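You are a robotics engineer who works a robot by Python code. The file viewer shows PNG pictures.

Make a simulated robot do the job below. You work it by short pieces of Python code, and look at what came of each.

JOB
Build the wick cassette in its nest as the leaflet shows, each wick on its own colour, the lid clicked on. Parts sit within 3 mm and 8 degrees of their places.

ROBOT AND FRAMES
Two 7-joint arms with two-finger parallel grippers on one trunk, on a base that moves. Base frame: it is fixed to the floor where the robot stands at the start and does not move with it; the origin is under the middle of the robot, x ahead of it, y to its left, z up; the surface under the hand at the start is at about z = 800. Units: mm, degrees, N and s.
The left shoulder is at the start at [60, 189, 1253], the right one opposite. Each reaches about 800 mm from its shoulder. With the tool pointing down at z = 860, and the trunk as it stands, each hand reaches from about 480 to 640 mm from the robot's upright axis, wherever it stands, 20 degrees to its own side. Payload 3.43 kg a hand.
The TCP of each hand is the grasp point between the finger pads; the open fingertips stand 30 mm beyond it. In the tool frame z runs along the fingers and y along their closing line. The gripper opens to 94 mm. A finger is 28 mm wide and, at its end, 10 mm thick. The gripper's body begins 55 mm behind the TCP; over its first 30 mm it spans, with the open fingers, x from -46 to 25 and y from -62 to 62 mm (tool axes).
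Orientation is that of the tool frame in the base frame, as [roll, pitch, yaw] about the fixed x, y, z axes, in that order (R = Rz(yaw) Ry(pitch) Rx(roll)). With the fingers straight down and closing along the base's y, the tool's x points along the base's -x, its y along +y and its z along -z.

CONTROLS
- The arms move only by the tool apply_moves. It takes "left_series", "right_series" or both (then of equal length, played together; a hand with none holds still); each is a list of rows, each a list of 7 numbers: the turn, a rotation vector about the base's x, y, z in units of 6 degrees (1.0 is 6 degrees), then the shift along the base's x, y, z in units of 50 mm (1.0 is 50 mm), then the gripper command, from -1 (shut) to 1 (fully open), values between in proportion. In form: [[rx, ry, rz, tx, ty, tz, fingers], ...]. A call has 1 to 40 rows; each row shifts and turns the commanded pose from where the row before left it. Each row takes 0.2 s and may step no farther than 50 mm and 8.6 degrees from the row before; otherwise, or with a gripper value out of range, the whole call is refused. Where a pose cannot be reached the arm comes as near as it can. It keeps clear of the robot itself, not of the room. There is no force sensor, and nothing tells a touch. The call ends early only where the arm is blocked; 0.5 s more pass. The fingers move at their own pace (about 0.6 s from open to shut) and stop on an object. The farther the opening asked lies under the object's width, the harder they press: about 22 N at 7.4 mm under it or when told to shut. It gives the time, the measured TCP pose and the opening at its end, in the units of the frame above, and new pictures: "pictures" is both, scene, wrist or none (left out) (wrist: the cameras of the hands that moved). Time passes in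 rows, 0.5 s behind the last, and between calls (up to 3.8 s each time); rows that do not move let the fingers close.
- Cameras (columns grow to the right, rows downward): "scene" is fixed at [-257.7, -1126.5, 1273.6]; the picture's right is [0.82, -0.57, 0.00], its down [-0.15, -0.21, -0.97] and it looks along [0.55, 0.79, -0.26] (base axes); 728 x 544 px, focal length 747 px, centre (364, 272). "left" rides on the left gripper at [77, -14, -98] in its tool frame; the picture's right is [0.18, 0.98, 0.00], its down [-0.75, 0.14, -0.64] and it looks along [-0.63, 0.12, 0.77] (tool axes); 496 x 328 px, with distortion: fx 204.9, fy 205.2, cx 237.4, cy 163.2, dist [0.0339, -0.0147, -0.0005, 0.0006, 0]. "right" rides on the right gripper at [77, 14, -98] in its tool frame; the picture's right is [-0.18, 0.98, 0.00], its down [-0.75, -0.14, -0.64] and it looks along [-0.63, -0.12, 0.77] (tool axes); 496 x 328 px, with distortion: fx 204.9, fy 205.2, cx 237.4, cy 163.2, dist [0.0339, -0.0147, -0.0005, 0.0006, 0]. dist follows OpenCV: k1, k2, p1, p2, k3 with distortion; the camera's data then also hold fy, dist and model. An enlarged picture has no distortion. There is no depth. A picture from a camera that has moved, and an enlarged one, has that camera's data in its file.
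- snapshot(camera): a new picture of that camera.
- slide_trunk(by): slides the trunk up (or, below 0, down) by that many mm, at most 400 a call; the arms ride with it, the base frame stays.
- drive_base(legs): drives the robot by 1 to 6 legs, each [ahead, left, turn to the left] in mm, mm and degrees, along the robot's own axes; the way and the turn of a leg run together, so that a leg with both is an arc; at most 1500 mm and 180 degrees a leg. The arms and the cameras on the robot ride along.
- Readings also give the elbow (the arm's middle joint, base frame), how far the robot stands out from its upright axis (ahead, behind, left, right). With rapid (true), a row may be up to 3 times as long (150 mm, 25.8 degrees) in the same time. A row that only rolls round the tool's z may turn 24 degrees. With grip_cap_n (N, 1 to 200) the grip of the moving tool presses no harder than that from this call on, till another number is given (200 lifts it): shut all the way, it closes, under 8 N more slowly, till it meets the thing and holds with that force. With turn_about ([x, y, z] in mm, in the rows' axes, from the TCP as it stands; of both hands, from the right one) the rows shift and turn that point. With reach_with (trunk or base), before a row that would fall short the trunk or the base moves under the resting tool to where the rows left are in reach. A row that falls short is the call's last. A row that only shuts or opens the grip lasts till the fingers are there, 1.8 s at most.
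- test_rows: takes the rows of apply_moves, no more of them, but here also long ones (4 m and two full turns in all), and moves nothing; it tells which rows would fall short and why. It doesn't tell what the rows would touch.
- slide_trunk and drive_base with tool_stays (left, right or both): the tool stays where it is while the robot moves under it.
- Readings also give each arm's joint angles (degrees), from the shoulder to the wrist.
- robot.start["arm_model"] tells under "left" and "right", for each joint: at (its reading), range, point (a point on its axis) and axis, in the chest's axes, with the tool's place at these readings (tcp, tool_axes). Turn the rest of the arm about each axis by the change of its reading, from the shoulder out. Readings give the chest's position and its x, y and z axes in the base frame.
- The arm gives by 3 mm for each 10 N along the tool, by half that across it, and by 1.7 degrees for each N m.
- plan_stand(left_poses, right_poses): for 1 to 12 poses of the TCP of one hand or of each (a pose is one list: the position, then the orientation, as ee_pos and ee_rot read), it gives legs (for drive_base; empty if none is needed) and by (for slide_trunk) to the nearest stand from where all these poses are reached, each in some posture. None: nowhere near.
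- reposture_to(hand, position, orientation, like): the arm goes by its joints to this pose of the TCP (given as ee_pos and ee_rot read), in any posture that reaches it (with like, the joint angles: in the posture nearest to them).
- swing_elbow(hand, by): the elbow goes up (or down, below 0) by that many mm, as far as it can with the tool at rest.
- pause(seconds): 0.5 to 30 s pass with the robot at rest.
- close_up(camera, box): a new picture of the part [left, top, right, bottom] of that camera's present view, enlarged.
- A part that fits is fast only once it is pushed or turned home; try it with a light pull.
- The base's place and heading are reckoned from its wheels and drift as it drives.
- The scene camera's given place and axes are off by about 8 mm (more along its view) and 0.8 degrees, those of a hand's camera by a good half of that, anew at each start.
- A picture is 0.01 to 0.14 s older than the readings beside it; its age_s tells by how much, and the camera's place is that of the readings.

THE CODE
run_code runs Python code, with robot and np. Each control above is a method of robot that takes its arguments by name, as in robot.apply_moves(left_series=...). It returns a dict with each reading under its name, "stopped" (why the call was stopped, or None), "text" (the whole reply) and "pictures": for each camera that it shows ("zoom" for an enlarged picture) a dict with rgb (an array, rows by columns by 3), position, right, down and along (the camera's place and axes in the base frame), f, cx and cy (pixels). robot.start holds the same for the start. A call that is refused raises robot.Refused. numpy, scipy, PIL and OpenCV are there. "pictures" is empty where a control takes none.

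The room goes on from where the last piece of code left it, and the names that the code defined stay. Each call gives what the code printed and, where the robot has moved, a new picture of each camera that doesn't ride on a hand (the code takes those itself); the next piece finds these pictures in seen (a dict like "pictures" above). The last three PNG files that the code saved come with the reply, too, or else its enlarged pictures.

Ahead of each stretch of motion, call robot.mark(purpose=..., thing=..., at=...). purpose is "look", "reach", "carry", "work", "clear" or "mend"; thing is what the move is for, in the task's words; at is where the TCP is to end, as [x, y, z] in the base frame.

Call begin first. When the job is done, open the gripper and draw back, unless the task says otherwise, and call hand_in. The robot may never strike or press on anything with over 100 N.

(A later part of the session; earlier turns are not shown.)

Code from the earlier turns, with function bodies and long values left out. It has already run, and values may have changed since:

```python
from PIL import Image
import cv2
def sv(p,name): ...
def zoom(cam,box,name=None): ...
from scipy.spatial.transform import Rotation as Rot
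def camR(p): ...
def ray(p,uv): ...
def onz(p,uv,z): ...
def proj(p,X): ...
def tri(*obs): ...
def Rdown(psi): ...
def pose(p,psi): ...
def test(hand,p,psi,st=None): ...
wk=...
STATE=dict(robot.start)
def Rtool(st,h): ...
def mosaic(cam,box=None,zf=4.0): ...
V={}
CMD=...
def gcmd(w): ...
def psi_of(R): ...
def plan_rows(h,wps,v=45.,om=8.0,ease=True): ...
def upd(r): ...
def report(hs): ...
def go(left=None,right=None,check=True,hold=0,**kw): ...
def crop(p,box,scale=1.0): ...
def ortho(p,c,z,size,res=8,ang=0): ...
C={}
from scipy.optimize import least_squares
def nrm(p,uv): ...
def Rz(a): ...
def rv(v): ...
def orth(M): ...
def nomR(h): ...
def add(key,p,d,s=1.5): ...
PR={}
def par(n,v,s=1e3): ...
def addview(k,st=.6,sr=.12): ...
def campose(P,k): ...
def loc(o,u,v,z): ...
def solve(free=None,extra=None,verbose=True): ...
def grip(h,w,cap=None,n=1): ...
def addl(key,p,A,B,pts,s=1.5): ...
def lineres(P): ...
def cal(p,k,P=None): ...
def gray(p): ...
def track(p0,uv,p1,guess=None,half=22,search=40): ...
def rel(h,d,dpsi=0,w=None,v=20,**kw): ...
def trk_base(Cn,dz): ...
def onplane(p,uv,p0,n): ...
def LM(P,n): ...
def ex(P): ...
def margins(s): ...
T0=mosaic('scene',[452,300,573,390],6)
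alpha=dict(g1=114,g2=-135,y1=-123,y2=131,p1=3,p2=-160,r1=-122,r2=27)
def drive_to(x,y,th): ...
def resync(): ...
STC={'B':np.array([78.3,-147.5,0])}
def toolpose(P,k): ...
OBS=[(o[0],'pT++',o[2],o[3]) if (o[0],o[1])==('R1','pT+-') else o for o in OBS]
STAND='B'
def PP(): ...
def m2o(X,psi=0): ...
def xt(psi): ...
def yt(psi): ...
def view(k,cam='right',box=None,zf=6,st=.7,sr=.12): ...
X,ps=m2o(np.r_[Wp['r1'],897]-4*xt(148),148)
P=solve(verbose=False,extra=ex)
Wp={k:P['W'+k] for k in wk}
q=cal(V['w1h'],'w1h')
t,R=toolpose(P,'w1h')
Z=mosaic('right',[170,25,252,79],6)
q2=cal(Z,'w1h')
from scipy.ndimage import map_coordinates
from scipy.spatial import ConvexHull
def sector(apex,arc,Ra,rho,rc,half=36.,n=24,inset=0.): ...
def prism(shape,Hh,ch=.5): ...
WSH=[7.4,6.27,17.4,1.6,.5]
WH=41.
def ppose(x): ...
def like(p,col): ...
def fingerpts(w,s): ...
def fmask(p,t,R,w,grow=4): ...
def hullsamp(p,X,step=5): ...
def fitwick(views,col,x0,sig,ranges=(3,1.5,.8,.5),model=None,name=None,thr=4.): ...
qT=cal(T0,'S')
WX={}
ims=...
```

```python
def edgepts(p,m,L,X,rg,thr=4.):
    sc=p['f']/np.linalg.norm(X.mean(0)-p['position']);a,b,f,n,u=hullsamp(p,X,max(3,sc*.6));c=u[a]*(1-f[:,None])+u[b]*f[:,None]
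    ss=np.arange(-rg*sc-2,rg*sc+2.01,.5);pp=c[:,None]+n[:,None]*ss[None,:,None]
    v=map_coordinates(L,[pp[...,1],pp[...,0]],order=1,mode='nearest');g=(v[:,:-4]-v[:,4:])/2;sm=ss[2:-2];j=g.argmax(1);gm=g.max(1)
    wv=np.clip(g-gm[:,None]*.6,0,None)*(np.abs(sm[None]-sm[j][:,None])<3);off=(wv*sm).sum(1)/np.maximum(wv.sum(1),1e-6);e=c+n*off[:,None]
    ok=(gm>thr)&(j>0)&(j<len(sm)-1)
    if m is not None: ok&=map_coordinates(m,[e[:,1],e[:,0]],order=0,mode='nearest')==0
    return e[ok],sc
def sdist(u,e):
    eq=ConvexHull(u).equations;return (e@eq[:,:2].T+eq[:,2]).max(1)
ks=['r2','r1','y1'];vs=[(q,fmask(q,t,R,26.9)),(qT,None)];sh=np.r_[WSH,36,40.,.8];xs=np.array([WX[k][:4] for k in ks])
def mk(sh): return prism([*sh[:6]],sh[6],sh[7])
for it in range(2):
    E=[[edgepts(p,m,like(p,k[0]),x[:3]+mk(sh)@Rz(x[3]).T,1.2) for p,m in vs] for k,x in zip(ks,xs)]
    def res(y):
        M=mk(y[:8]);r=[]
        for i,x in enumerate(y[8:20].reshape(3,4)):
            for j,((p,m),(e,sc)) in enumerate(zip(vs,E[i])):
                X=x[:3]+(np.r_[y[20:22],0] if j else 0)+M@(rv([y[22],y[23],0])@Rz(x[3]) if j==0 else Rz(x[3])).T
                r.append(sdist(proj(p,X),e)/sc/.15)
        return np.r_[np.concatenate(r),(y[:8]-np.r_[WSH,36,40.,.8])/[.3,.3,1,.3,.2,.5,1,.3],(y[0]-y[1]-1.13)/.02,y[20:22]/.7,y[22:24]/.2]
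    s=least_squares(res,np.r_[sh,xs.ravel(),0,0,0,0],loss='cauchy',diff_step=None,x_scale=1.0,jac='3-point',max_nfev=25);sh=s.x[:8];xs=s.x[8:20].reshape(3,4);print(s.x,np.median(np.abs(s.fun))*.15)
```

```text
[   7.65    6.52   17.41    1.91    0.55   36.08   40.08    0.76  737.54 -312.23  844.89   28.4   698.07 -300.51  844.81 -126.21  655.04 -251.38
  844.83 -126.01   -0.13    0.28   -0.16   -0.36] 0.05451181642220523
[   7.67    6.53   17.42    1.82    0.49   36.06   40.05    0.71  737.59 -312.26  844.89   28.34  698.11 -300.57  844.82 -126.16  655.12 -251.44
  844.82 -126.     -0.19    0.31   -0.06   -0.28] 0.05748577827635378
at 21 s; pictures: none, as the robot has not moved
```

```python
WSH=[7.65,6.5,17.4,1.85,.5];WH=40.05;WM=prism(WSH,WH,.7)
for k,x in zip(ks,xs): WX[k]=np.r_[x,0,0]
def wrap(a,c=0): return (a-c+180)%360-180+c
def delta_to(k,X,psi):
    """relative command that takes the tool of view k to map pose X,psi"""
    P=PP();t,R=toolpose(P,k);A=Rz(P['st'+STAND+'_r'][0]);return A.T@(np.array(X)-t),wrap(psi-psi_of(R))
def grasp_pose(x,par_,off=4.,depth=11.,mid=.57):
    ps=x[3]-90*par_ # par_=+1: apex toward tool +y
    return np.array(x[:3])+mid*Rz(x[3])[:,0]-off*xt(ps)+[0,0,30-depth],ps
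X,ps=grasp_pose(WX['r1'],1);d,dp=delta_to('w1h',X,ps);print(d,dp)
robot.mark(purpose='reach',thing='red wick',at=list(map(float,CMD['right']['p']+d)))
c=CMD['right'];r=go(right=[(c['p']+[d[0],d[1],-14],c['psi']+dp,24,15),(c['p']+d,c['psi']+dp,22,12)])
q=view('w1g',box=[190,75,272,180],zf=6);t,R=toolpose(PP(),'w1g')
x,_=fitwick([(q,fmask(q,t,R,STATE['right_gripper_width']))],'r',WX['r1'],[5,5,.01,10,.01,.01],model=WM,name='a.png')
print('in tool',R.T@(x[:3]+.57*Rz(x[3])[:,0]-t),wrap(x[3]-90-psi_of(R)))
S=mosaic('scene',[475,285,596,375],6);sv(crop(S,[150,50,650,500],2),'b.png')
```

```text
[  0.2    2.41 -31.47] -3.906481524004164
right cmd [ 695.71 -300.25  865.47] 143.81 meas-cmd [ 2.29 -3.25  0.23] rot [-0.02  0.14 -0.01] w 21.5 j [28.5, 71.3, 12.2, 65.1, 0.0, 31.5, -145.6]
t 22.2 stopped None chest [78.4, -146.0, 1250.0] out [539.0, 263.0, 293.0, 521.0]
fit [ 698.78 -300.83  844.82 -124.58    0.     -0.  ] n [127] median err 0.07 mean -0.00
in tool [ 3.2  -0.65 21.07] 1.438920026077767
at 22 s; pictures: scene, a.png, b.png
```

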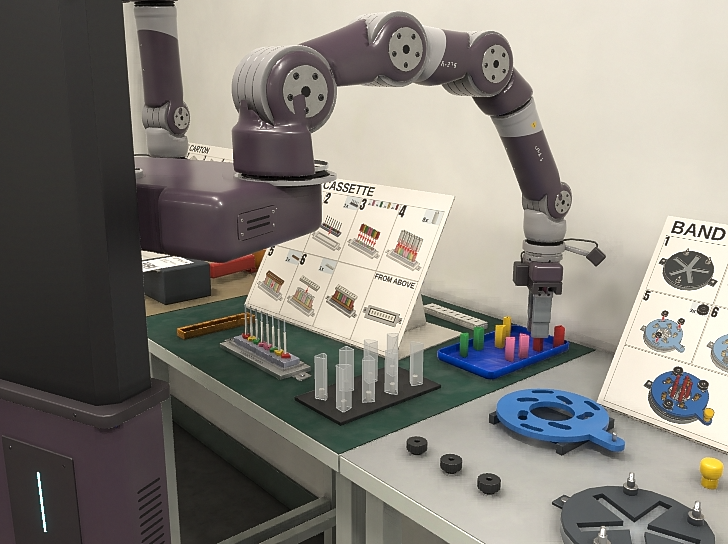

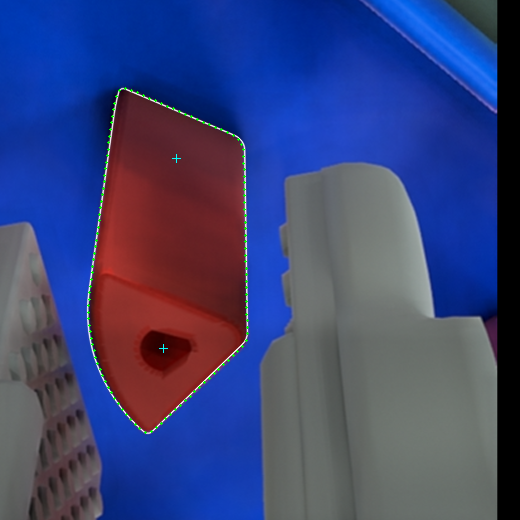

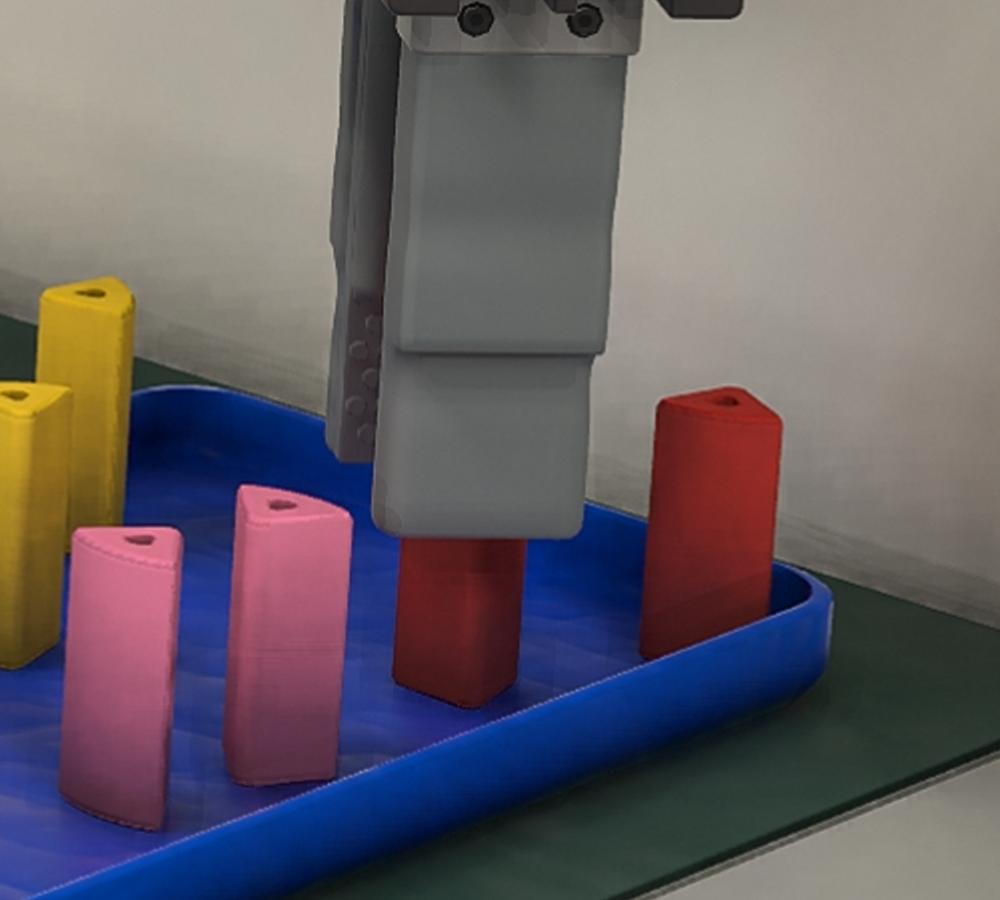

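```python
r=grip('right',0,cap=10)
def inhand(k,col,x0,box=[190,75,272,180],sig=[5,5,.01,10,2,2],name='a.png'):
    q=view(k,box=box,zf=6);t,R=toolpose(PP(),k)
    x,_=fitwick([(q,fmask(q,t,R,STATE['right_gripper_width'],2))],col,x0,sig,model=WM,name=name)
    tw,Rw=ppose(x);Ti=(R.T@(tw-t),R.T@Rw);ax=Ti[1][:,2];print('top in tool',Ti[0],'bottom',Ti[0]-WH*ax,'heading-psi',wrap(x[3]-psi_of(R)));return x,Ti
x,TI=inhand('w1c','r',x)
```

```text
right cmd [ 695.71 -300.25  865.47] 143.81 meas-cmd [ 1.99 -3.35  0.63] rot [-0.16  0.12 -0.01] w 13.3 j [28.5, 71.1, 12.3, 65.3, -0.3, 31.3, -145.2]
t 23.3 stopped None chest [78.2, -145.9, 1250.0] out [539.0, 263.0, 294.0, 520.0]
fit [ 698.05 -301.59  844.82 -125.23   -0.34   -0.38] n [61] median err 0.02 mean -0.01
top in tool [ 3.   -0.6  21.14] bottom [ 3.36 -0.71 61.19] heading-psi 90.7818571195786
at 23 s; pictures: scene, a.png
```

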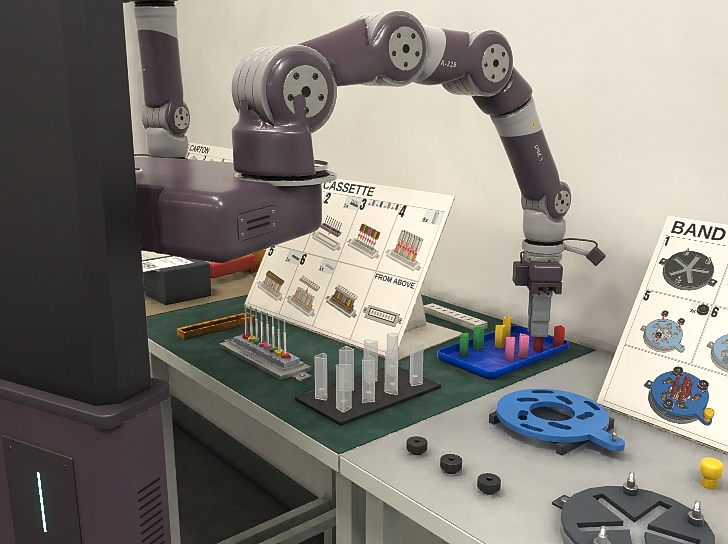

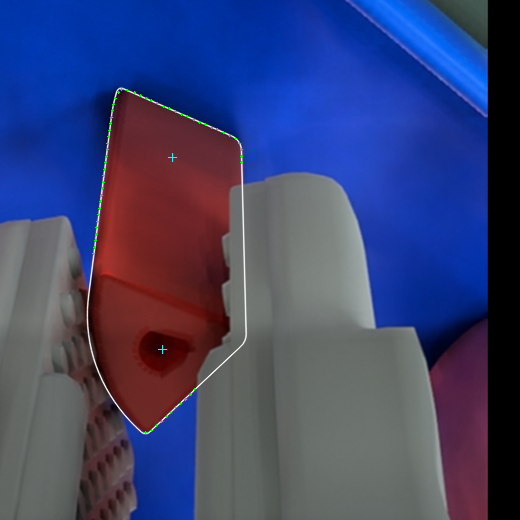

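```python
def slot(i):
    P=PP();return LM(P,'B:pin%d'%i),P['B'][3]+90+(180 if i%2 else 0)
def place_pose(i,TI,zbot,Hh,c=95):
    X,a=slot(i);hd=np.degrees(np.arctan2(TI[1][1,0],-TI[1][0,0]));ps=wrap(a-hd,c)
    b=TI[0]-Hh*TI[1][:,2];return np.r_[X[:2],zbot]-Rdown(ps).as_matrix()@b,ps
def carry_wick(i,c=95,col='red'):
    X,ps=m2o(*place_pose(i,TI,slot(i)[0][2]+5,WH,c));p0=CMD['right']['p'].copy();a0=CMD['right']['psi'];f=lambda s:a0+(ps-a0)*s
    robot.mark(purpose='carry',thing=col+' wick onto its pin',at=list(map(float,X-[0,0,60])))
    y1=min(p0[1],-262)
    return go(right=[(p0+[0,0,25],a0,0,25),(p0+[0,0,52],a0,0),((p0[0]-45,y1,960),f(.15),0),((465,-255,965),f(.5),0),(X+[35,-30,13],f(.93),0),(X,ps,0,22)])
r=carry_wick(7)
q=view('w1p',box=[110,0,370,200],zf=6);sv(q,'a.png')
S=mosaic('scene',[205,275,326,365],6);C['Sp']=crop(S,[0,0,728,544],2);sv(C['Sp'],'b.png')
```

```text
Traceback (most recent call last):
  File "code38", line 12, in <module>
    r=carry_wick(7)
  File "code38", line 11, in carry_wick
    return go(right=[(p0+[0,0,25],a0,0,25),(p0+[0,0,52],a0,0),((p0[0]-45,y1,960),f(.15),0),((465,-255,965),f(.5),0),(X+[35,-30,13],f(.93),0),(X,ps,0,22)])
  File "code11", line 42, in go
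    if 'every row is in reach' not in tx: raise RuntimeError(tx)
                                          ^^^^^^^^^^^^^^^^^^^^^^
RuntimeError: right hand would fall short: row 14, 15 (row 14: the arm would meet the robot's body; short by 6.0 mm and 0.0 degrees; the last pose is in reach with the trunk moved by 50.0 mm; with reach_with the robot looks for a place from which the rows are in reach)
at 23 s; pictures: scene
```

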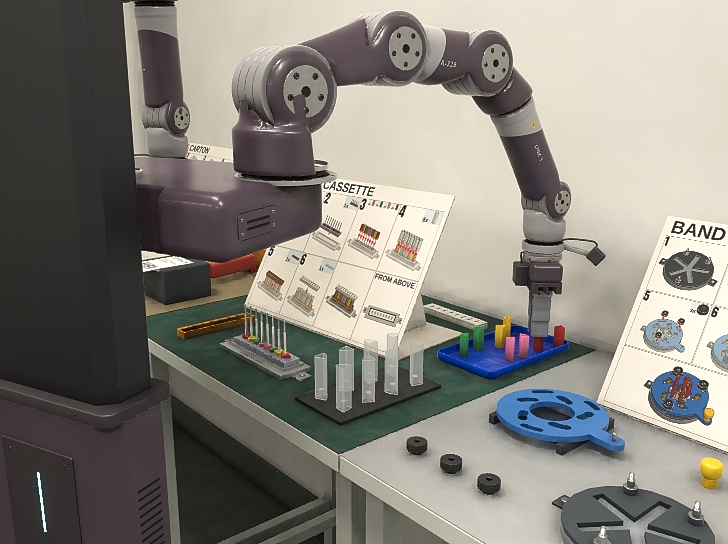

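```python
robot.mark(purpose='carry',thing='red wick onto its pin',at=[305,-108,889])
r=robot.slide_trunk(by=60);upd(r)
for h in CMD: CMD[h]['p']=CMD[h]['p']+[0,0,60]
report(['left','right'])
def carry_wick(i,c=95,col='red',lift=True):
    X,ps=m2o(*place_pose(i,TI,slot(i)[0][2]+5,WH,c));p0=CMD['right']['p'].copy();a0=CMD['right']['psi'];f=lambda s:a0+(ps-a0)*s
    robot.mark(purpose='carry',thing=col+' wick onto its pin',at=list(map(float,X-[0,0,60])))
    y1=min(p0[1],-262)
    wp=[(p0+[0,0,25],a0,0,25),(p0+[0,0,52],a0,0)] if lift else []
    return go(right=wp+[((p0[0]-45,y1,950),f(.15),0),((465,-255,955),f(.5),0),(X+[35,-30,8],f(.93),0),(X,ps,0,22)])
r=carry_wick(7,lift=False)
q=view('w1p',box=[110,0,370,200],zf=6);sv(q,'a.png')
S=mosaic('scene',[205,275,326,365],6);C['Sp']=crop(S,[0,0,728,544],2);sv(C['Sp'],'b.png')
```

```text
left cmd [ 226.5  147.2 1050.4] -58.4 meas-cmd [ 0.2 -2.7 -2.1] rot [ 0.17  0.1  -0.2 ] w 50.3 j [0.7, 0.7, 57.2, 118.8, -1.1, 3.2, -84.8]
right cmd [ 695.71 -300.25  925.47] 143.81 meas-cmd [ 1.09 -2.05 -1.67] rot [-0.1  0.2 -0. ] w 13.2 j [28.5, 72.3, 9.9, 66.8, -0.2, 31.1, -145.3]
t 24.6 stopped None chest [78.6, -145.7, 1310.1] out [540.0, 263.0, 293.0, 520.0]
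right cmd [ 304.75 -109.3   948.93] 94.0 meas-cmd [ 0.65 -1.9   0.67] rot [-0.01  0.2   0.4 ] w 13.2 j [-35.9, 42.1, 40.1, 120.0, -0.4, -22.1, -31.3]
t 28.2 stopped None chest [76.3, -144.4, 1313.0] out [353.0, 263.0, 295.0, 280.0]
at 28 s; pictures: scene, a.png, b.png
```

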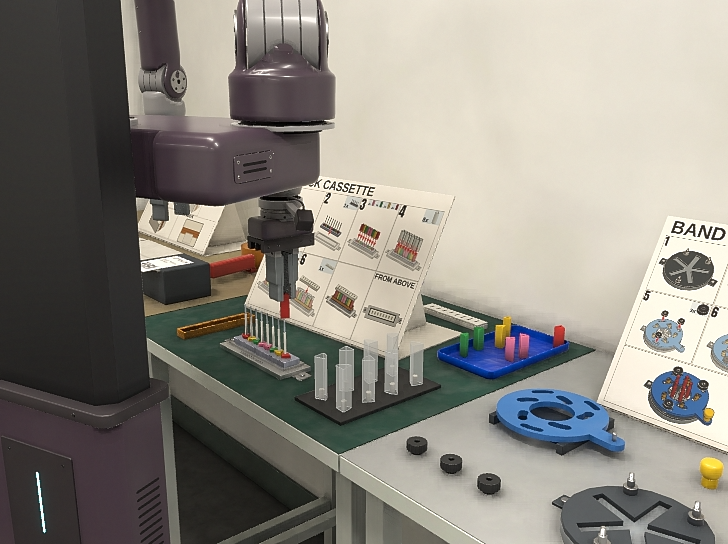

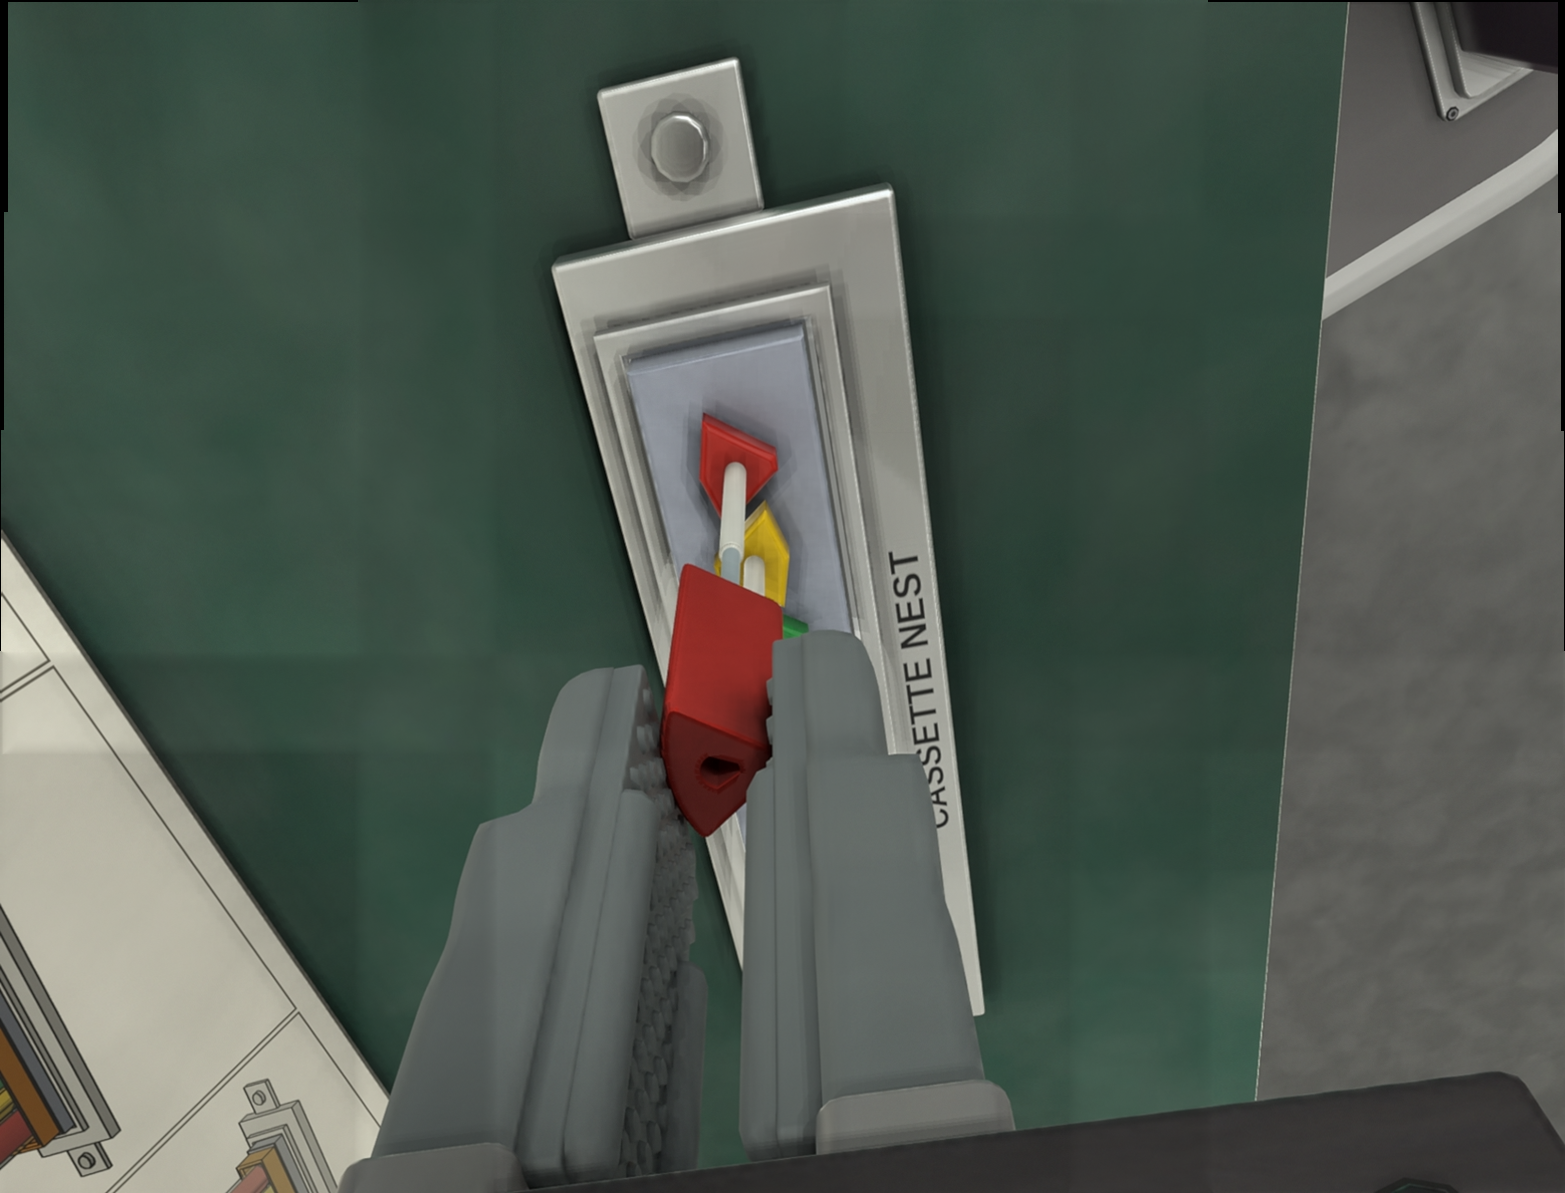

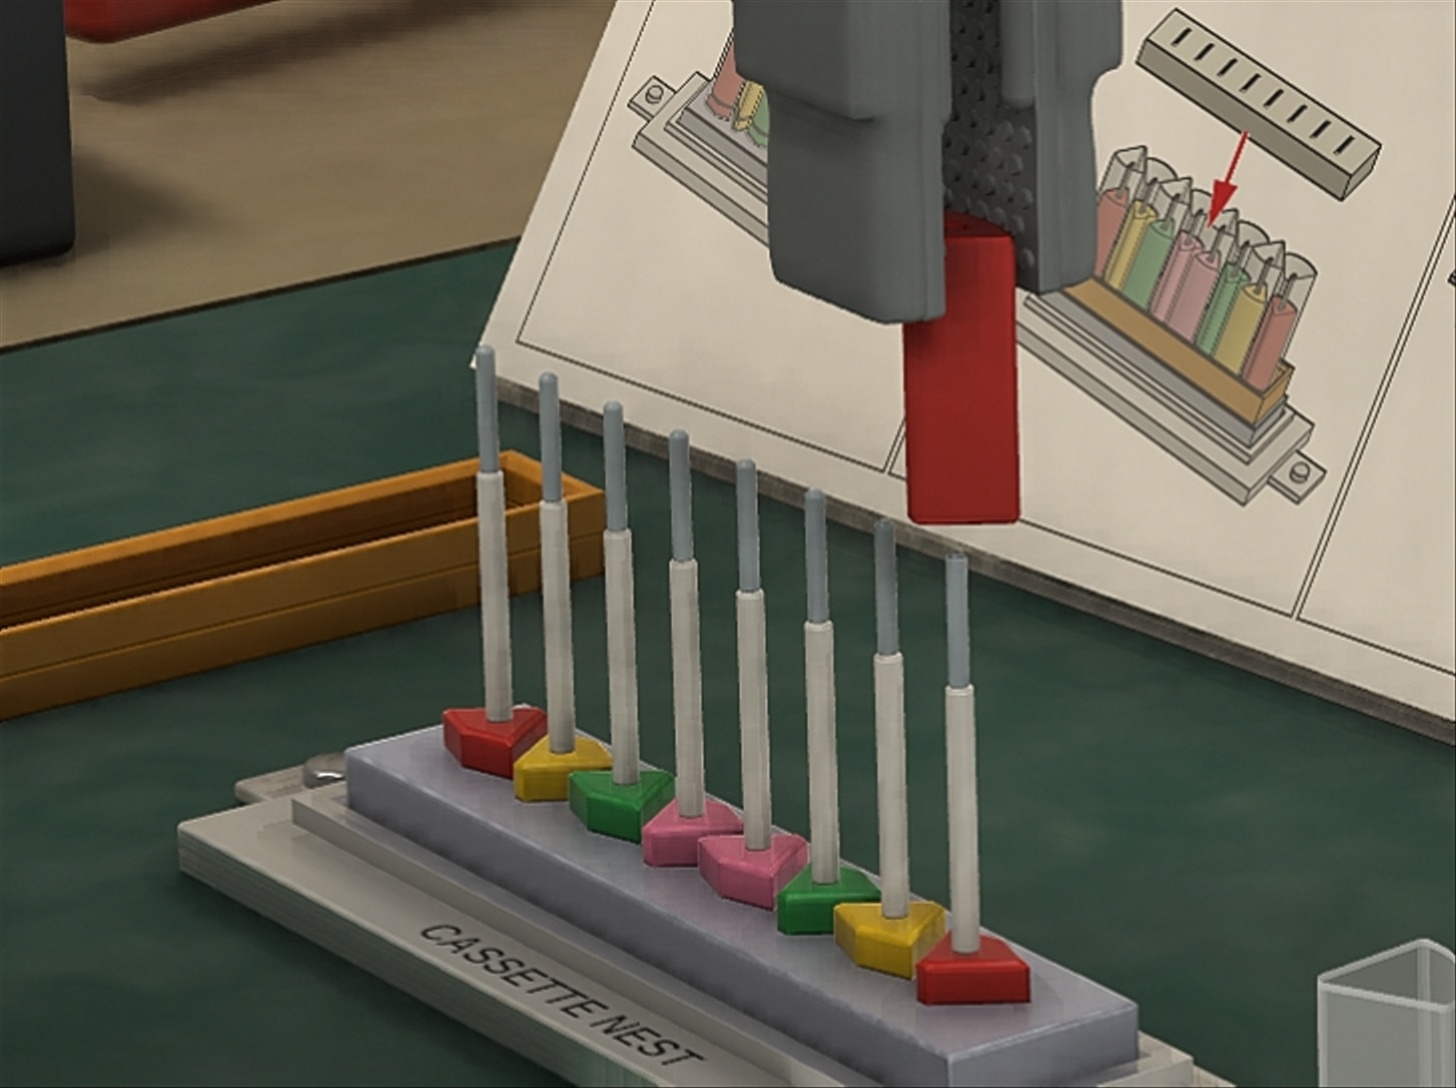

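```python
LM3=LM
def LM(P,n):
    if n.startswith('B:foot'): return LM3(P,'B:pin'+n[6:])-[0,0,57]
    return LM3(P,n)
add('w1p',V['w1p'],{'pT+-':(552,268),'pT--':(892,190),'pT-+':(984,1014),'rT+-':(595,338),'rT--':(830,288),'sc-':(680,148),'B:bT++':(629,376),'B:bT+-':(804,339),'Lb67':(49,665),'Lb56':(297,1013)},1.5)
addl('w1p',V['w1p'],'B:pin7','B:foot7',[(735.5,475),(732,540),(731,575)],1.);addl('w1p',V['w1p'],'B:pin6','B:foot6',[(754,565),(753.5,588)],1.)
P=solve(verbose=False,extra=ex)
for n in ('right_t','right_r','stB_t','stB_r','B','w1p_t','w1p_r'): print(n,P[n])
print(lineres(P)[-5:])
q=cal(V['w1p'],'w1p');t,R=toolpose(P,'w1p');qs=cal(C['Sp'],'S')
def x_from_TI(t,R,TI):
    Rw=R@TI[1];a=np.degrees(np.arctan2(Rw[1,0],Rw[0,0]));tl=Rot.from_matrix(Rw@Rz(-a)).as_rotvec(degrees=True);return np.r_[t+R@TI[0],a,tl[:2]]
x0=x_from_TI(t,R,TI);print('pred',x0)
x,_=fitwick([(q,fmask(q,t,R,13.2,2)),(qs,fmask(qs,t,R,13.2,8))],'r',x0,[3,3,3,5,1,1],model=WM,name='a.png')
tw,Rw=ppose(x);b=tw-WH*Rw[:,2];print('bottom-pin',b-slot(7)[0],'heading err',wrap(x[3]-slot(7)[1]))
im=qs['rgb'].copy()
for i in range(8):
    for nm in('pin','foot'): cv2.drawMarker(im,tuple(int(round(a)) for a in proj(qs,LM(P,'B:%s%d'%(nm,i)))),(0,255,255),0,9)
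Image.fromarray(im[300:1050,400:1100]).save('b.png')
```

```text
rms 15.691348001051187
  big S rT+- [ 0.32 -3.04]
  big R0 sc+ [ 2.28 -1.05]
  big L6 fi@L6@+- [2.71 0.49]
  big L6 fi@L6@-+ [-2.27 -0.08]
  big R1 pT++ [2.43 0.2 ]
  big w1p pT+- [ 0.07 -2.56]
  big w1p pT-- [1.21 2.45]
  big w1p pT-+ [-7.56 -1.1 ]
  big w1p Lb67 [157.5 222.6]
  big w1p Lb56 [100.94 146.81]
right_t [-2.33  4.76 -2.95]
right_r [ 0.15 -0.46 -0.16]
stB_t [-1.63 -0.76  0.01]
stB_r [0.43]
B [298.47 -51.39 809.88 -84.99]
w1p_t [ 0.09  0.29 -0.06]
w1p_r [ 0.3  -0.03  0.71]
[-0.08 -0.07  0.83  0.84  0.8 ]
pred [ 303.51 -112.49  929.07 -173.68   -0.21   -0.03]
fit [ 303.55 -112.38  929.73 -177.92   -0.32    0.12] n [59, 110] median err 0.06 mean -0.01
bottom-pin [-0.23 -1.74  6.61] heading err -2.935510032242348
at 28 s; pictures: a.png, b.png
```

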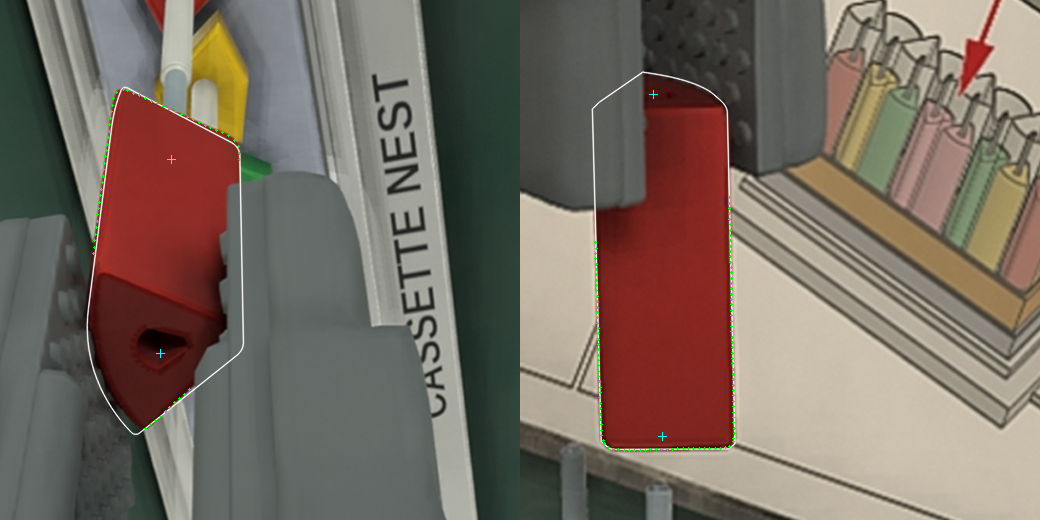

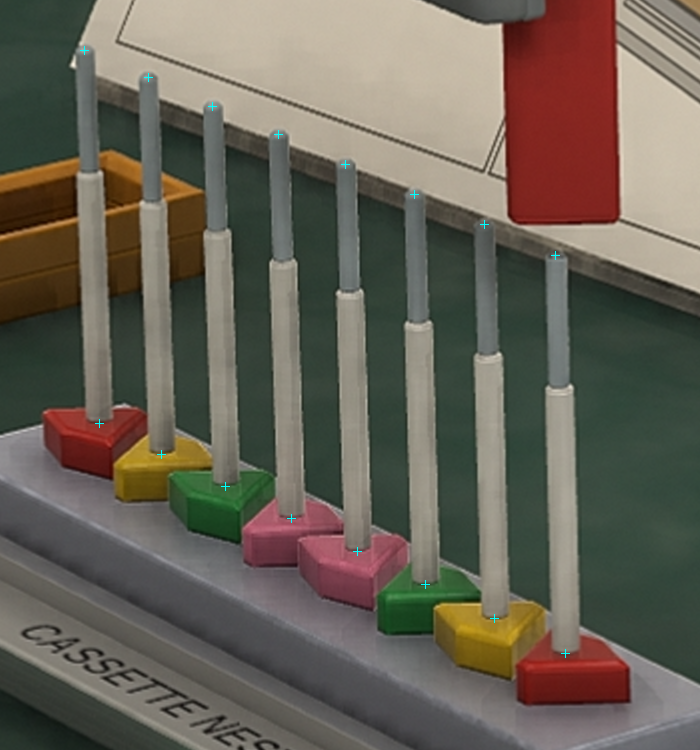

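```python
OBS=[(o[0],{'Lb67':'Lb78','Lb56':'Lb67'}.get(o[1],o[1]),o[2],o[3]) if o[0]=='w1p' else o for o in OBS]
P=solve(verbose=False,extra=ex)
for n in ('right_t','right_r','stB_t','stB_r','B','w1p_t','w1p_r'): print(n,P[n])
print(lineres(P)[-5:])
q=cal(V['w1p'],'w1p');t,R=toolpose(P,'w1p');qs=cal(C['Sp'],'S')
x0=x_from_TI(t,R,TI);print('pred',x0)
for vs_ in ([(q,fmask(q,t,R,13.2,2))],[(q,fmask(q,t,R,13.2,2)),(qs,fmask(qs,t,R,13.2,8))]):
    x,_=fitwick(vs_,'r',x0,[3,3,3 if len(vs_)>1 else .01,5,1,1],model=WM,name='a.png')
    tw,Rw=ppose(x);b=tw-WH*Rw[:,2];print('bottom-pin',b-slot(7)[0],'heading err',wrap(x[3]-slot(7)[1]))
```

```text
rms 0.6327946094956721
  big S rT+- [ 0.31 -3.  ]
  big R0 sc+ [ 2.32 -0.82]
  big L6 fi@L6@+- [2.74 0.56]
  big L6 fi@L6@-+ [-2.36 -0.11]
right_t [-3.29  4.39 -2.68]
right_r [ 0.03 -0.22 -0.1 ]
stB_t [-1.64  1.1   0.01]
stB_r [0.16]
B [298.62 -51.34 809.5  -85.03]
w1p_t [ 0.22  0.07 -0.35]
w1p_r [0.03 0.02 0.  ]
[-0.18 -0.37  0.41 -0.77 -0.95]
pred [ 303.74 -112.01  928.79 -174.65   -0.48    0.03]
fit [ 303.69 -112.17  928.79 -175.22   -0.09    0.02] n [62] median err 0.01 mean 0.00
bottom-pin [-0.11 -1.4   6.08] heading err -0.19031516591962827
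fit [ 303.85 -111.85  929.12 -177.66   -0.52    0.29] n [59, 111] median err 0.06 mean 0.00
bottom-pin [-0.14 -1.38  6.41] heading err -2.627843577075396
at 28 s; pictures: a.png
```

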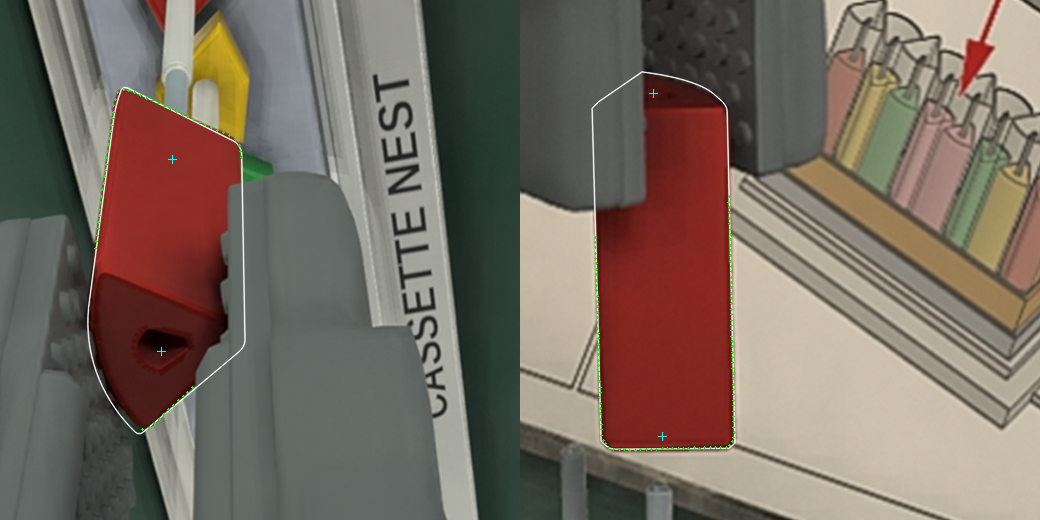

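```python
def patch(p,X,e1,e2,half,res=7):
    s=np.arange(-half*res,half*res+1)/res;G=X+s[None,:,None]*e1+s[:,None,None]*e2;m=proj(p,G).astype(np.float32)
    if 'g' not in p: p['g']=gray(p)
    return cv2.remap(p['g'],m[...,0],m[...,1],cv2.INTER_LINEAR),m
def inside(p,m,mask):
    Hh,Ww=p['rgb'].shape[:2]
    if m[...,0].min()<10 or m[...,1].min()<10 or m[...,0].max()>Ww-10 or m[...,1].max()>Hh-6: return False
    return mask is None or not mask[m[::4,::4,1].astype(int),m[::4,::4,0].astype(int)].any()
def handmask(p,t,R,w,part=None):
    m=fmask(p,t,R,w,6)
    body=np.array([(x,y,z) for x in(-25,26) for y in(-52,52) for z in(-54,-70)],float)
    cv2.fillConvexPoly(m,cv2.convexHull(proj(p,t+body@R.T).astype(np.int32)),1)
    if part is not None: cv2.fillConvexPoly(m,cv2.convexHull(proj(p,part).astype(np.int32)),1)
    return cv2.dilate(m,np.ones((9,9),np.uint8))
PATCH=[]
def addpatch(p,X,e1,e2,half,mask=None,name=''):
    T,m=patch(p,X,e1,e2,half)
    if inside(p,m,mask) and T.std()>4: PATCH.append((T,np.array(X),e1,e2,half,name))
def hp(a): return a-cv2.GaussianBlur(a,(0,0),10)
def matchpatches(p,mask,srch=4,minc=.72):
    O=[]
    for T,X,e1,e2,half,name in PATCH:
        if (X-p['position'])@p['along']<30: continue
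        _,m0=patch(p,X,e1,e2,half,res=2)
        if not inside(p,m0,mask): continue
        G,m=patch(p,X,e1,e2,half+srch);c=cv2.matchTemplate(hp(G),hp(T),cv2.TM_CCOEFF_NORMED)
        j,i=np.unravel_index(np.argmax(c),c.shape)
        if c[j,i]<minc or min(i,j)<1 or max(i,j)>c.shape[0]-2: continue
        dx=.5*(c[j,i-1]-c[j,i+1])/(c[j,i-1]-2*c[j,i]+c[j,i+1]);dy=.5*(c[j-1,i]-c[j+1,i])/(c[j-1,i]-2*c[j,i]+c[j+1,i])
        O.append((X,nrm(p,proj(p,X+(i+dx-srch*7)/7*e1+(j+dy-srch*7)/7*e2)),name,c[j,i]))
    return O
def locate(k,part=None,extra_obs=(),verbose=True,st=1.5):
    """refine the tool pose of view k from the patch library"""
    p=V[k]
    for it,sr_ in enumerate((5,2)):
        P=PP();q=cal(p,k);t,R=toolpose(P,k);O=matchpatches(q,handmask(q,t,R,p['w'],None if part is None else t+part@R.T),sr_)
        Xs=np.array([o[0] for o in O]+[e[0] for e in extra_obs]);U=np.array([o[1] for o in O]+[e[1] for e in extra_obs]);Sg=np.array([(1.2 if o[2][0]!='L' else 2.5) for o in O]+[e[2] for e in extra_obs])/1230
        def res(y):
            Q=dict(P);Q[k+'_t']=y[:3];Q[k+'_r']=y[3:];ct,cR=campose(Q,k);c=(Xs-ct)@cR
            return np.r_[((c[:,:2]/c[:,2:]-U)/Sg[:,None]).ravel(),y[:3]/st,y[3:]/.12]
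        s=least_squares(res,np.r_[P[k+'_t'],P[k+'_r']],loss='soft_l1');PR[k+'_t'][0]=s.x[:3];PR[k+'_r'][0]=s.x[3:]
    sd=np.sqrt(np.diag(np.linalg.inv(s.jac.T@s.jac)))
    if verbose: print('locate',k,'n',len(O),'nest',sum(o[2][0]!='L' for o in O),'shift',s.x,'sd',sd[:3],'rms',np.sqrt(np.mean(s.fun[:-6]**2)).round(2),'extra',s.fun[2*len(O):-6])
    return cal(p,k)
def nestpatches(q,mask,vr=(-100,100)):
    P=PP();ux,uy=Rz(P['n'][2])[:,0],Rz(P['n'][2])[:,1];zp=P['z0'][0]+P['pd'][3]
    for v in np.arange(-36,37,9.): addpatch(q,loc(P['n'],-27.5,v,zp),ux,uy,5,mask,'text%d'%v)
    for nm in('pT--','pT+-','pT-+','pT++','rT--','rT+-','rT-+','rT++'): addpatch(q,LM(P,nm),ux,uy,4,mask,nm)
    for nm in('sc-','sc+'): addpatch(q,LM(P,nm),ux,uy,6,mask,nm)
def leafpatches(q,mask,step=22):
    P=PP();o=P['Lb67'];e1=P['Lb56']-P['Lb78'];e1/=np.linalg.norm(e1);e2=(P['Lx78']+P['Lx56'])/2-o;e2-=e1*(e2@e1);e2/=np.linalg.norm(e2)
    for a in np.arange(-198,199,step):
        for b in np.arange(0,135,step):
            X=o+a*e1+b*e2;T,m=patch(q,X,e1,e2,9)
            if inside(q,m,mask):
                gx,gy=cv2.Sobel(T,-1,1,0),cv2.Sobel(T,-1,0,1);ev=np.linalg.eigvalsh(np.array([[(gx*gx).mean(),(gx*gy).mean()],[(gx*gy).mean(),(gy*gy).mean()]]))
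                if ev[0]>60: PATCH.append((T,X,e1,e2,9,'L'))
held=lambda TI,M: TI[0]+M@TI[1].T
nestpatches(q,handmask(q,t,R,13.2,t+held(TI,WM)@R.T));print([a[5] for a in PATCH])
ql=cal(V['L0'],'L0');tl,Rl=toolpose(P,'L0');leafpatches(ql,handmask(ql,tl,Rl,94));print(len(PATCH))
locate('w1p',held(TI,WM))
def measure_wick(k,i,col,box=[110,0,370,200],obs=(),new=True,name='a.png'):
    global TI
    if new: view(k,box=box,zf=6);C[k+'S']=mosaic('scene',[205,275,326,365],6)
    q=locate(k,held(TI,WM),obs);t,R=toolpose(PP(),k);qs=cal(C[k+'S'],'S');w=V[k]['w']
    x,_=fitwick([(q,fmask(q,t,R,w,2))],col,x_from_TI(t,R,TI),[3,3,.01,5,1,1],model=WM)
    x,_=fitwick([(q,fmask(q,t,R,w,2)),(qs,fmask(qs,t,R,w,5))],col,x,[2,2,2,.01,.01,.01],model=WM,name=name,ranges=(1.5,.8,.5))
    tw,Rw=ppose(x);b=tw-WH*Rw[:,2];e=b-slot(i)[0];he=wrap(x[3]-slot(i)[1])
    print('BOTTOM-PIN',e,'heading err %.2f'%he,'tilt',x[4:],'top in tool',R.T@(tw-t));return e,he,x
c=CMD['right'];r=go(right=[(c['p']+[.1,1.4,-2.5],c['psi'],0,4),(c['p']+[.1,1.4,-4.5],c['psi'],0,4)])
e,he,x=measure_wick('w1q',7,'r')
```

```text
['text-36', 'text-27', 'pT--', 'pT+-', 'rT--', 'rT+-', 'sc-']
49
locate w1p n 9 nest 7 shift [ 0.24  0.18 -0.31 -0.02  0.02  0.01] sd [0.29 0.28 0.45] rms 0.22 extra []
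right cmd [ 304.85 -107.9   944.43] 94.0 meas-cmd [ 1.95 -0.6  -0.73] rot [-0.11  0.19  0.4 ] w 13.2 j [-35.9, 43.3, 40.4, 118.9, -0.3, -22.4, -31.3]
t 28.9 stopped None chest [76.5, -144.4, 1313.0] out [355.0, 263.0, 295.0, 280.0]
locate w1q n 9 nest 7 shift [-0.06 -0.24  0.31 -0.02  0.02  0.  ] sd [0.28 0.27 0.44] rms 0.23 extra []
fit [ 304.19 -111.45  922.84 -175.24   -0.2    -0.04] n [62] median err 0.01 mean 0.00
fit [ 304.02 -111.62  923.55 -175.24   -0.2    -0.04] n [60, 82] median err 0.07 mean 0.02
BOTTOM-PIN [ 0.26 -0.93  0.84] heading err -0.21 tilt [-0.2  -0.04] top in tool [ 3.34 -0.33 20.44]
at 29 s; pictures: scene, a.png
```

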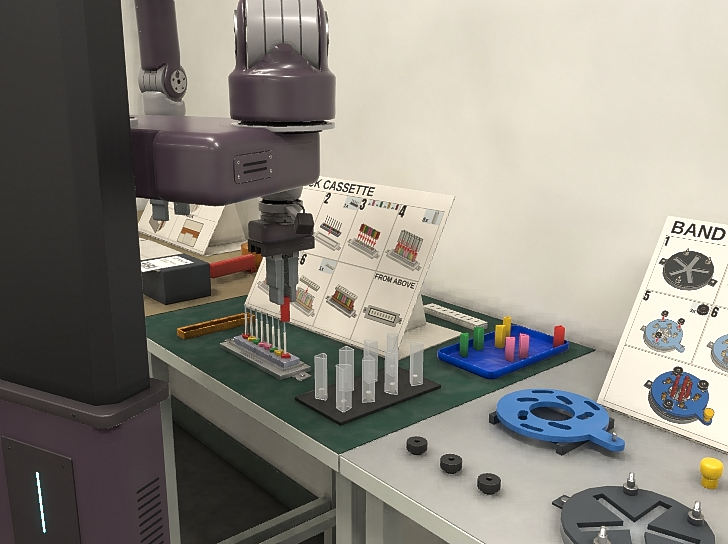

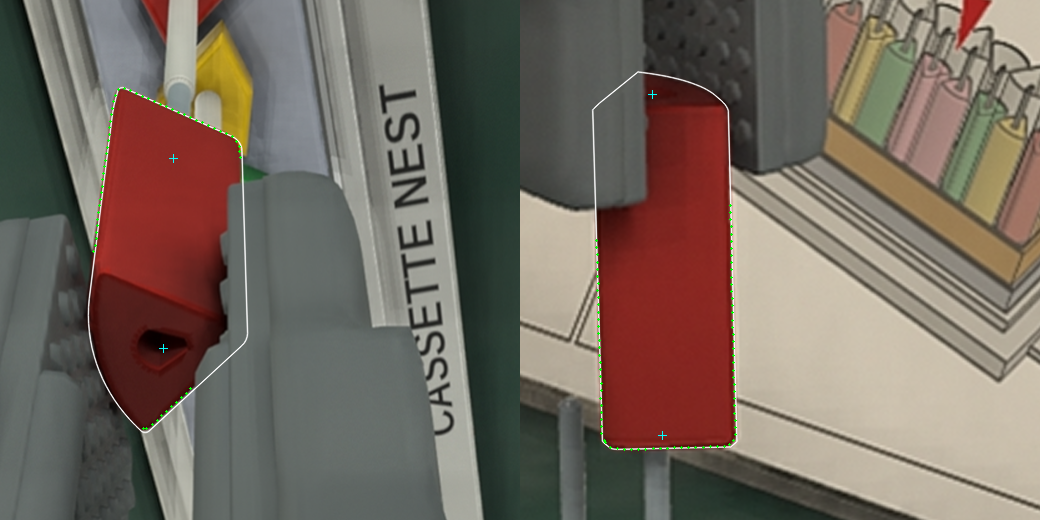

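```python
robot.mark(purpose='carry',thing='red wick onto its pin',at=[305,-107,889])
c=CMD['right'];r=go(right=[(c['p']+[-.3,.9,0],c['psi'],0,1),(c['p']+[-.3,.9,-10],c['psi'],0,3.5)],ease=False)
e,he,x=measure_wick('w1r',7,'r')
sv(crop(C['w1rS'],[330,100,630,520],2.5),'b.png')
```

```text
right cmd [ 304.55 -107.    934.43] 94.0 meas-cmd [ 2.45 -3.4  -0.93] rot [-0.11  0.19  0.4 ] w 13.2 j [-35.9, 45.2, 40.7, 117.0, -0.3, -22.8, -31.3]
t 30.0 stopped None chest [76.4, -144.5, 1313.0] out [358.0, 263.0, 295.0, 280.0]
locate w1r n 9 nest 7 shift [-0.88  0.66  0.7  -0.01  0.03  0.01] sd [0.26 0.25 0.42] rms 0.25 extra []
fit [ 304.54 -110.7   913.13 -175.26   -0.2    -0.08] n [62] median err 0.02 mean 0.00
fit [ 304.32 -110.83  913.81 -175.27   -0.2    -0.08] n [60, 82] median err 0.08 mean 0.02
BOTTOM-PIN [ 0.58 -0.14 -8.9 ] heading err -0.23 tilt [-0.2  -0.08] top in tool [ 3.29 -0.26 20.47]
at 30 s; pictures: scene, a.png, b.png
```

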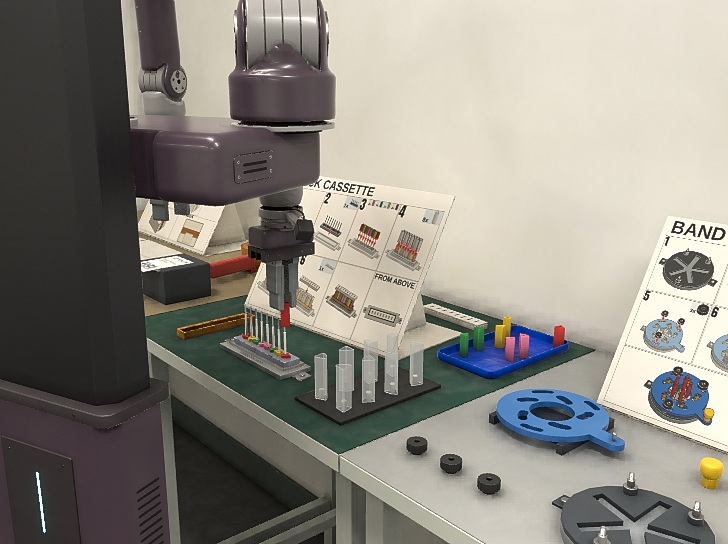

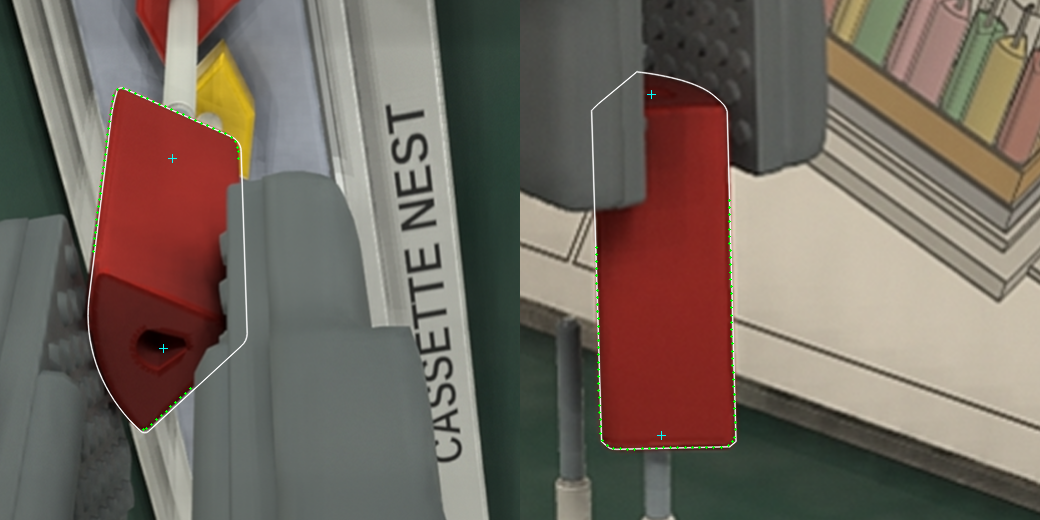

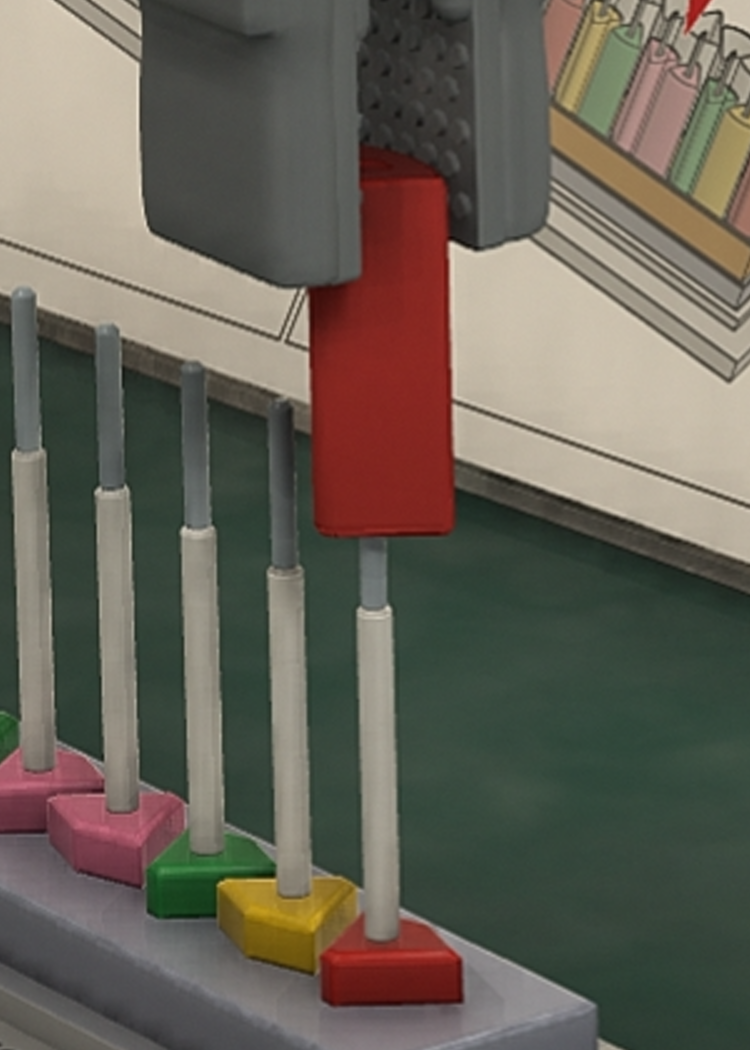

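```python
c=CMD['right'];r=go(right=[(c['p']+[-.6,.2,-5],c['psi'],0,5),(c['p']+[-.6,.2,-15],c['psi'],0,6),(c['p']+[-.6,.2,-47.3],c['psi'],0,10)])
e,he,x=measure_wick('w1s',7,'r')
sv(crop(C['w1sS'],[150,150,728,544],2.2),'b.png')
```

```text
right cmd [ 303.95 -106.8   887.13] 94.0 meas-cmd [ 0.35 -1.4   1.07] rot [-0.11  0.19  0.4 ] w 13.2 j [-36.2, 54.5, 42.2, 108.3, -0.3, -24.8, -31.0]
t 31.7 stopped None chest [76.5, -144.5, 1313.0] out [365.0, 263.0, 295.0, 280.0]
locate w1s n 5 nest 5 shift [ 0.14 -0.1   0.23 -0.    0.   -0.  ] sd [0.19 0.2  0.53] rms 0.28 extra []
fit [ 303.83 -109.31  867.21 -175.77   -5.86    1.25] n [60] median err 0.02 mean 0.00
fit [ 302.93 -109.42  868.71 -175.77   -5.86    1.25] n [21, 79] median err 0.09 mean -0.01
BOTTOM-PIN [ -1.73  -2.67 -53.78] heading err -0.73 tilt [-5.86  1.25] top in tool [ 2.69  0.21 19.64]
at 32 s; pictures: scene, a.png, b.png
```

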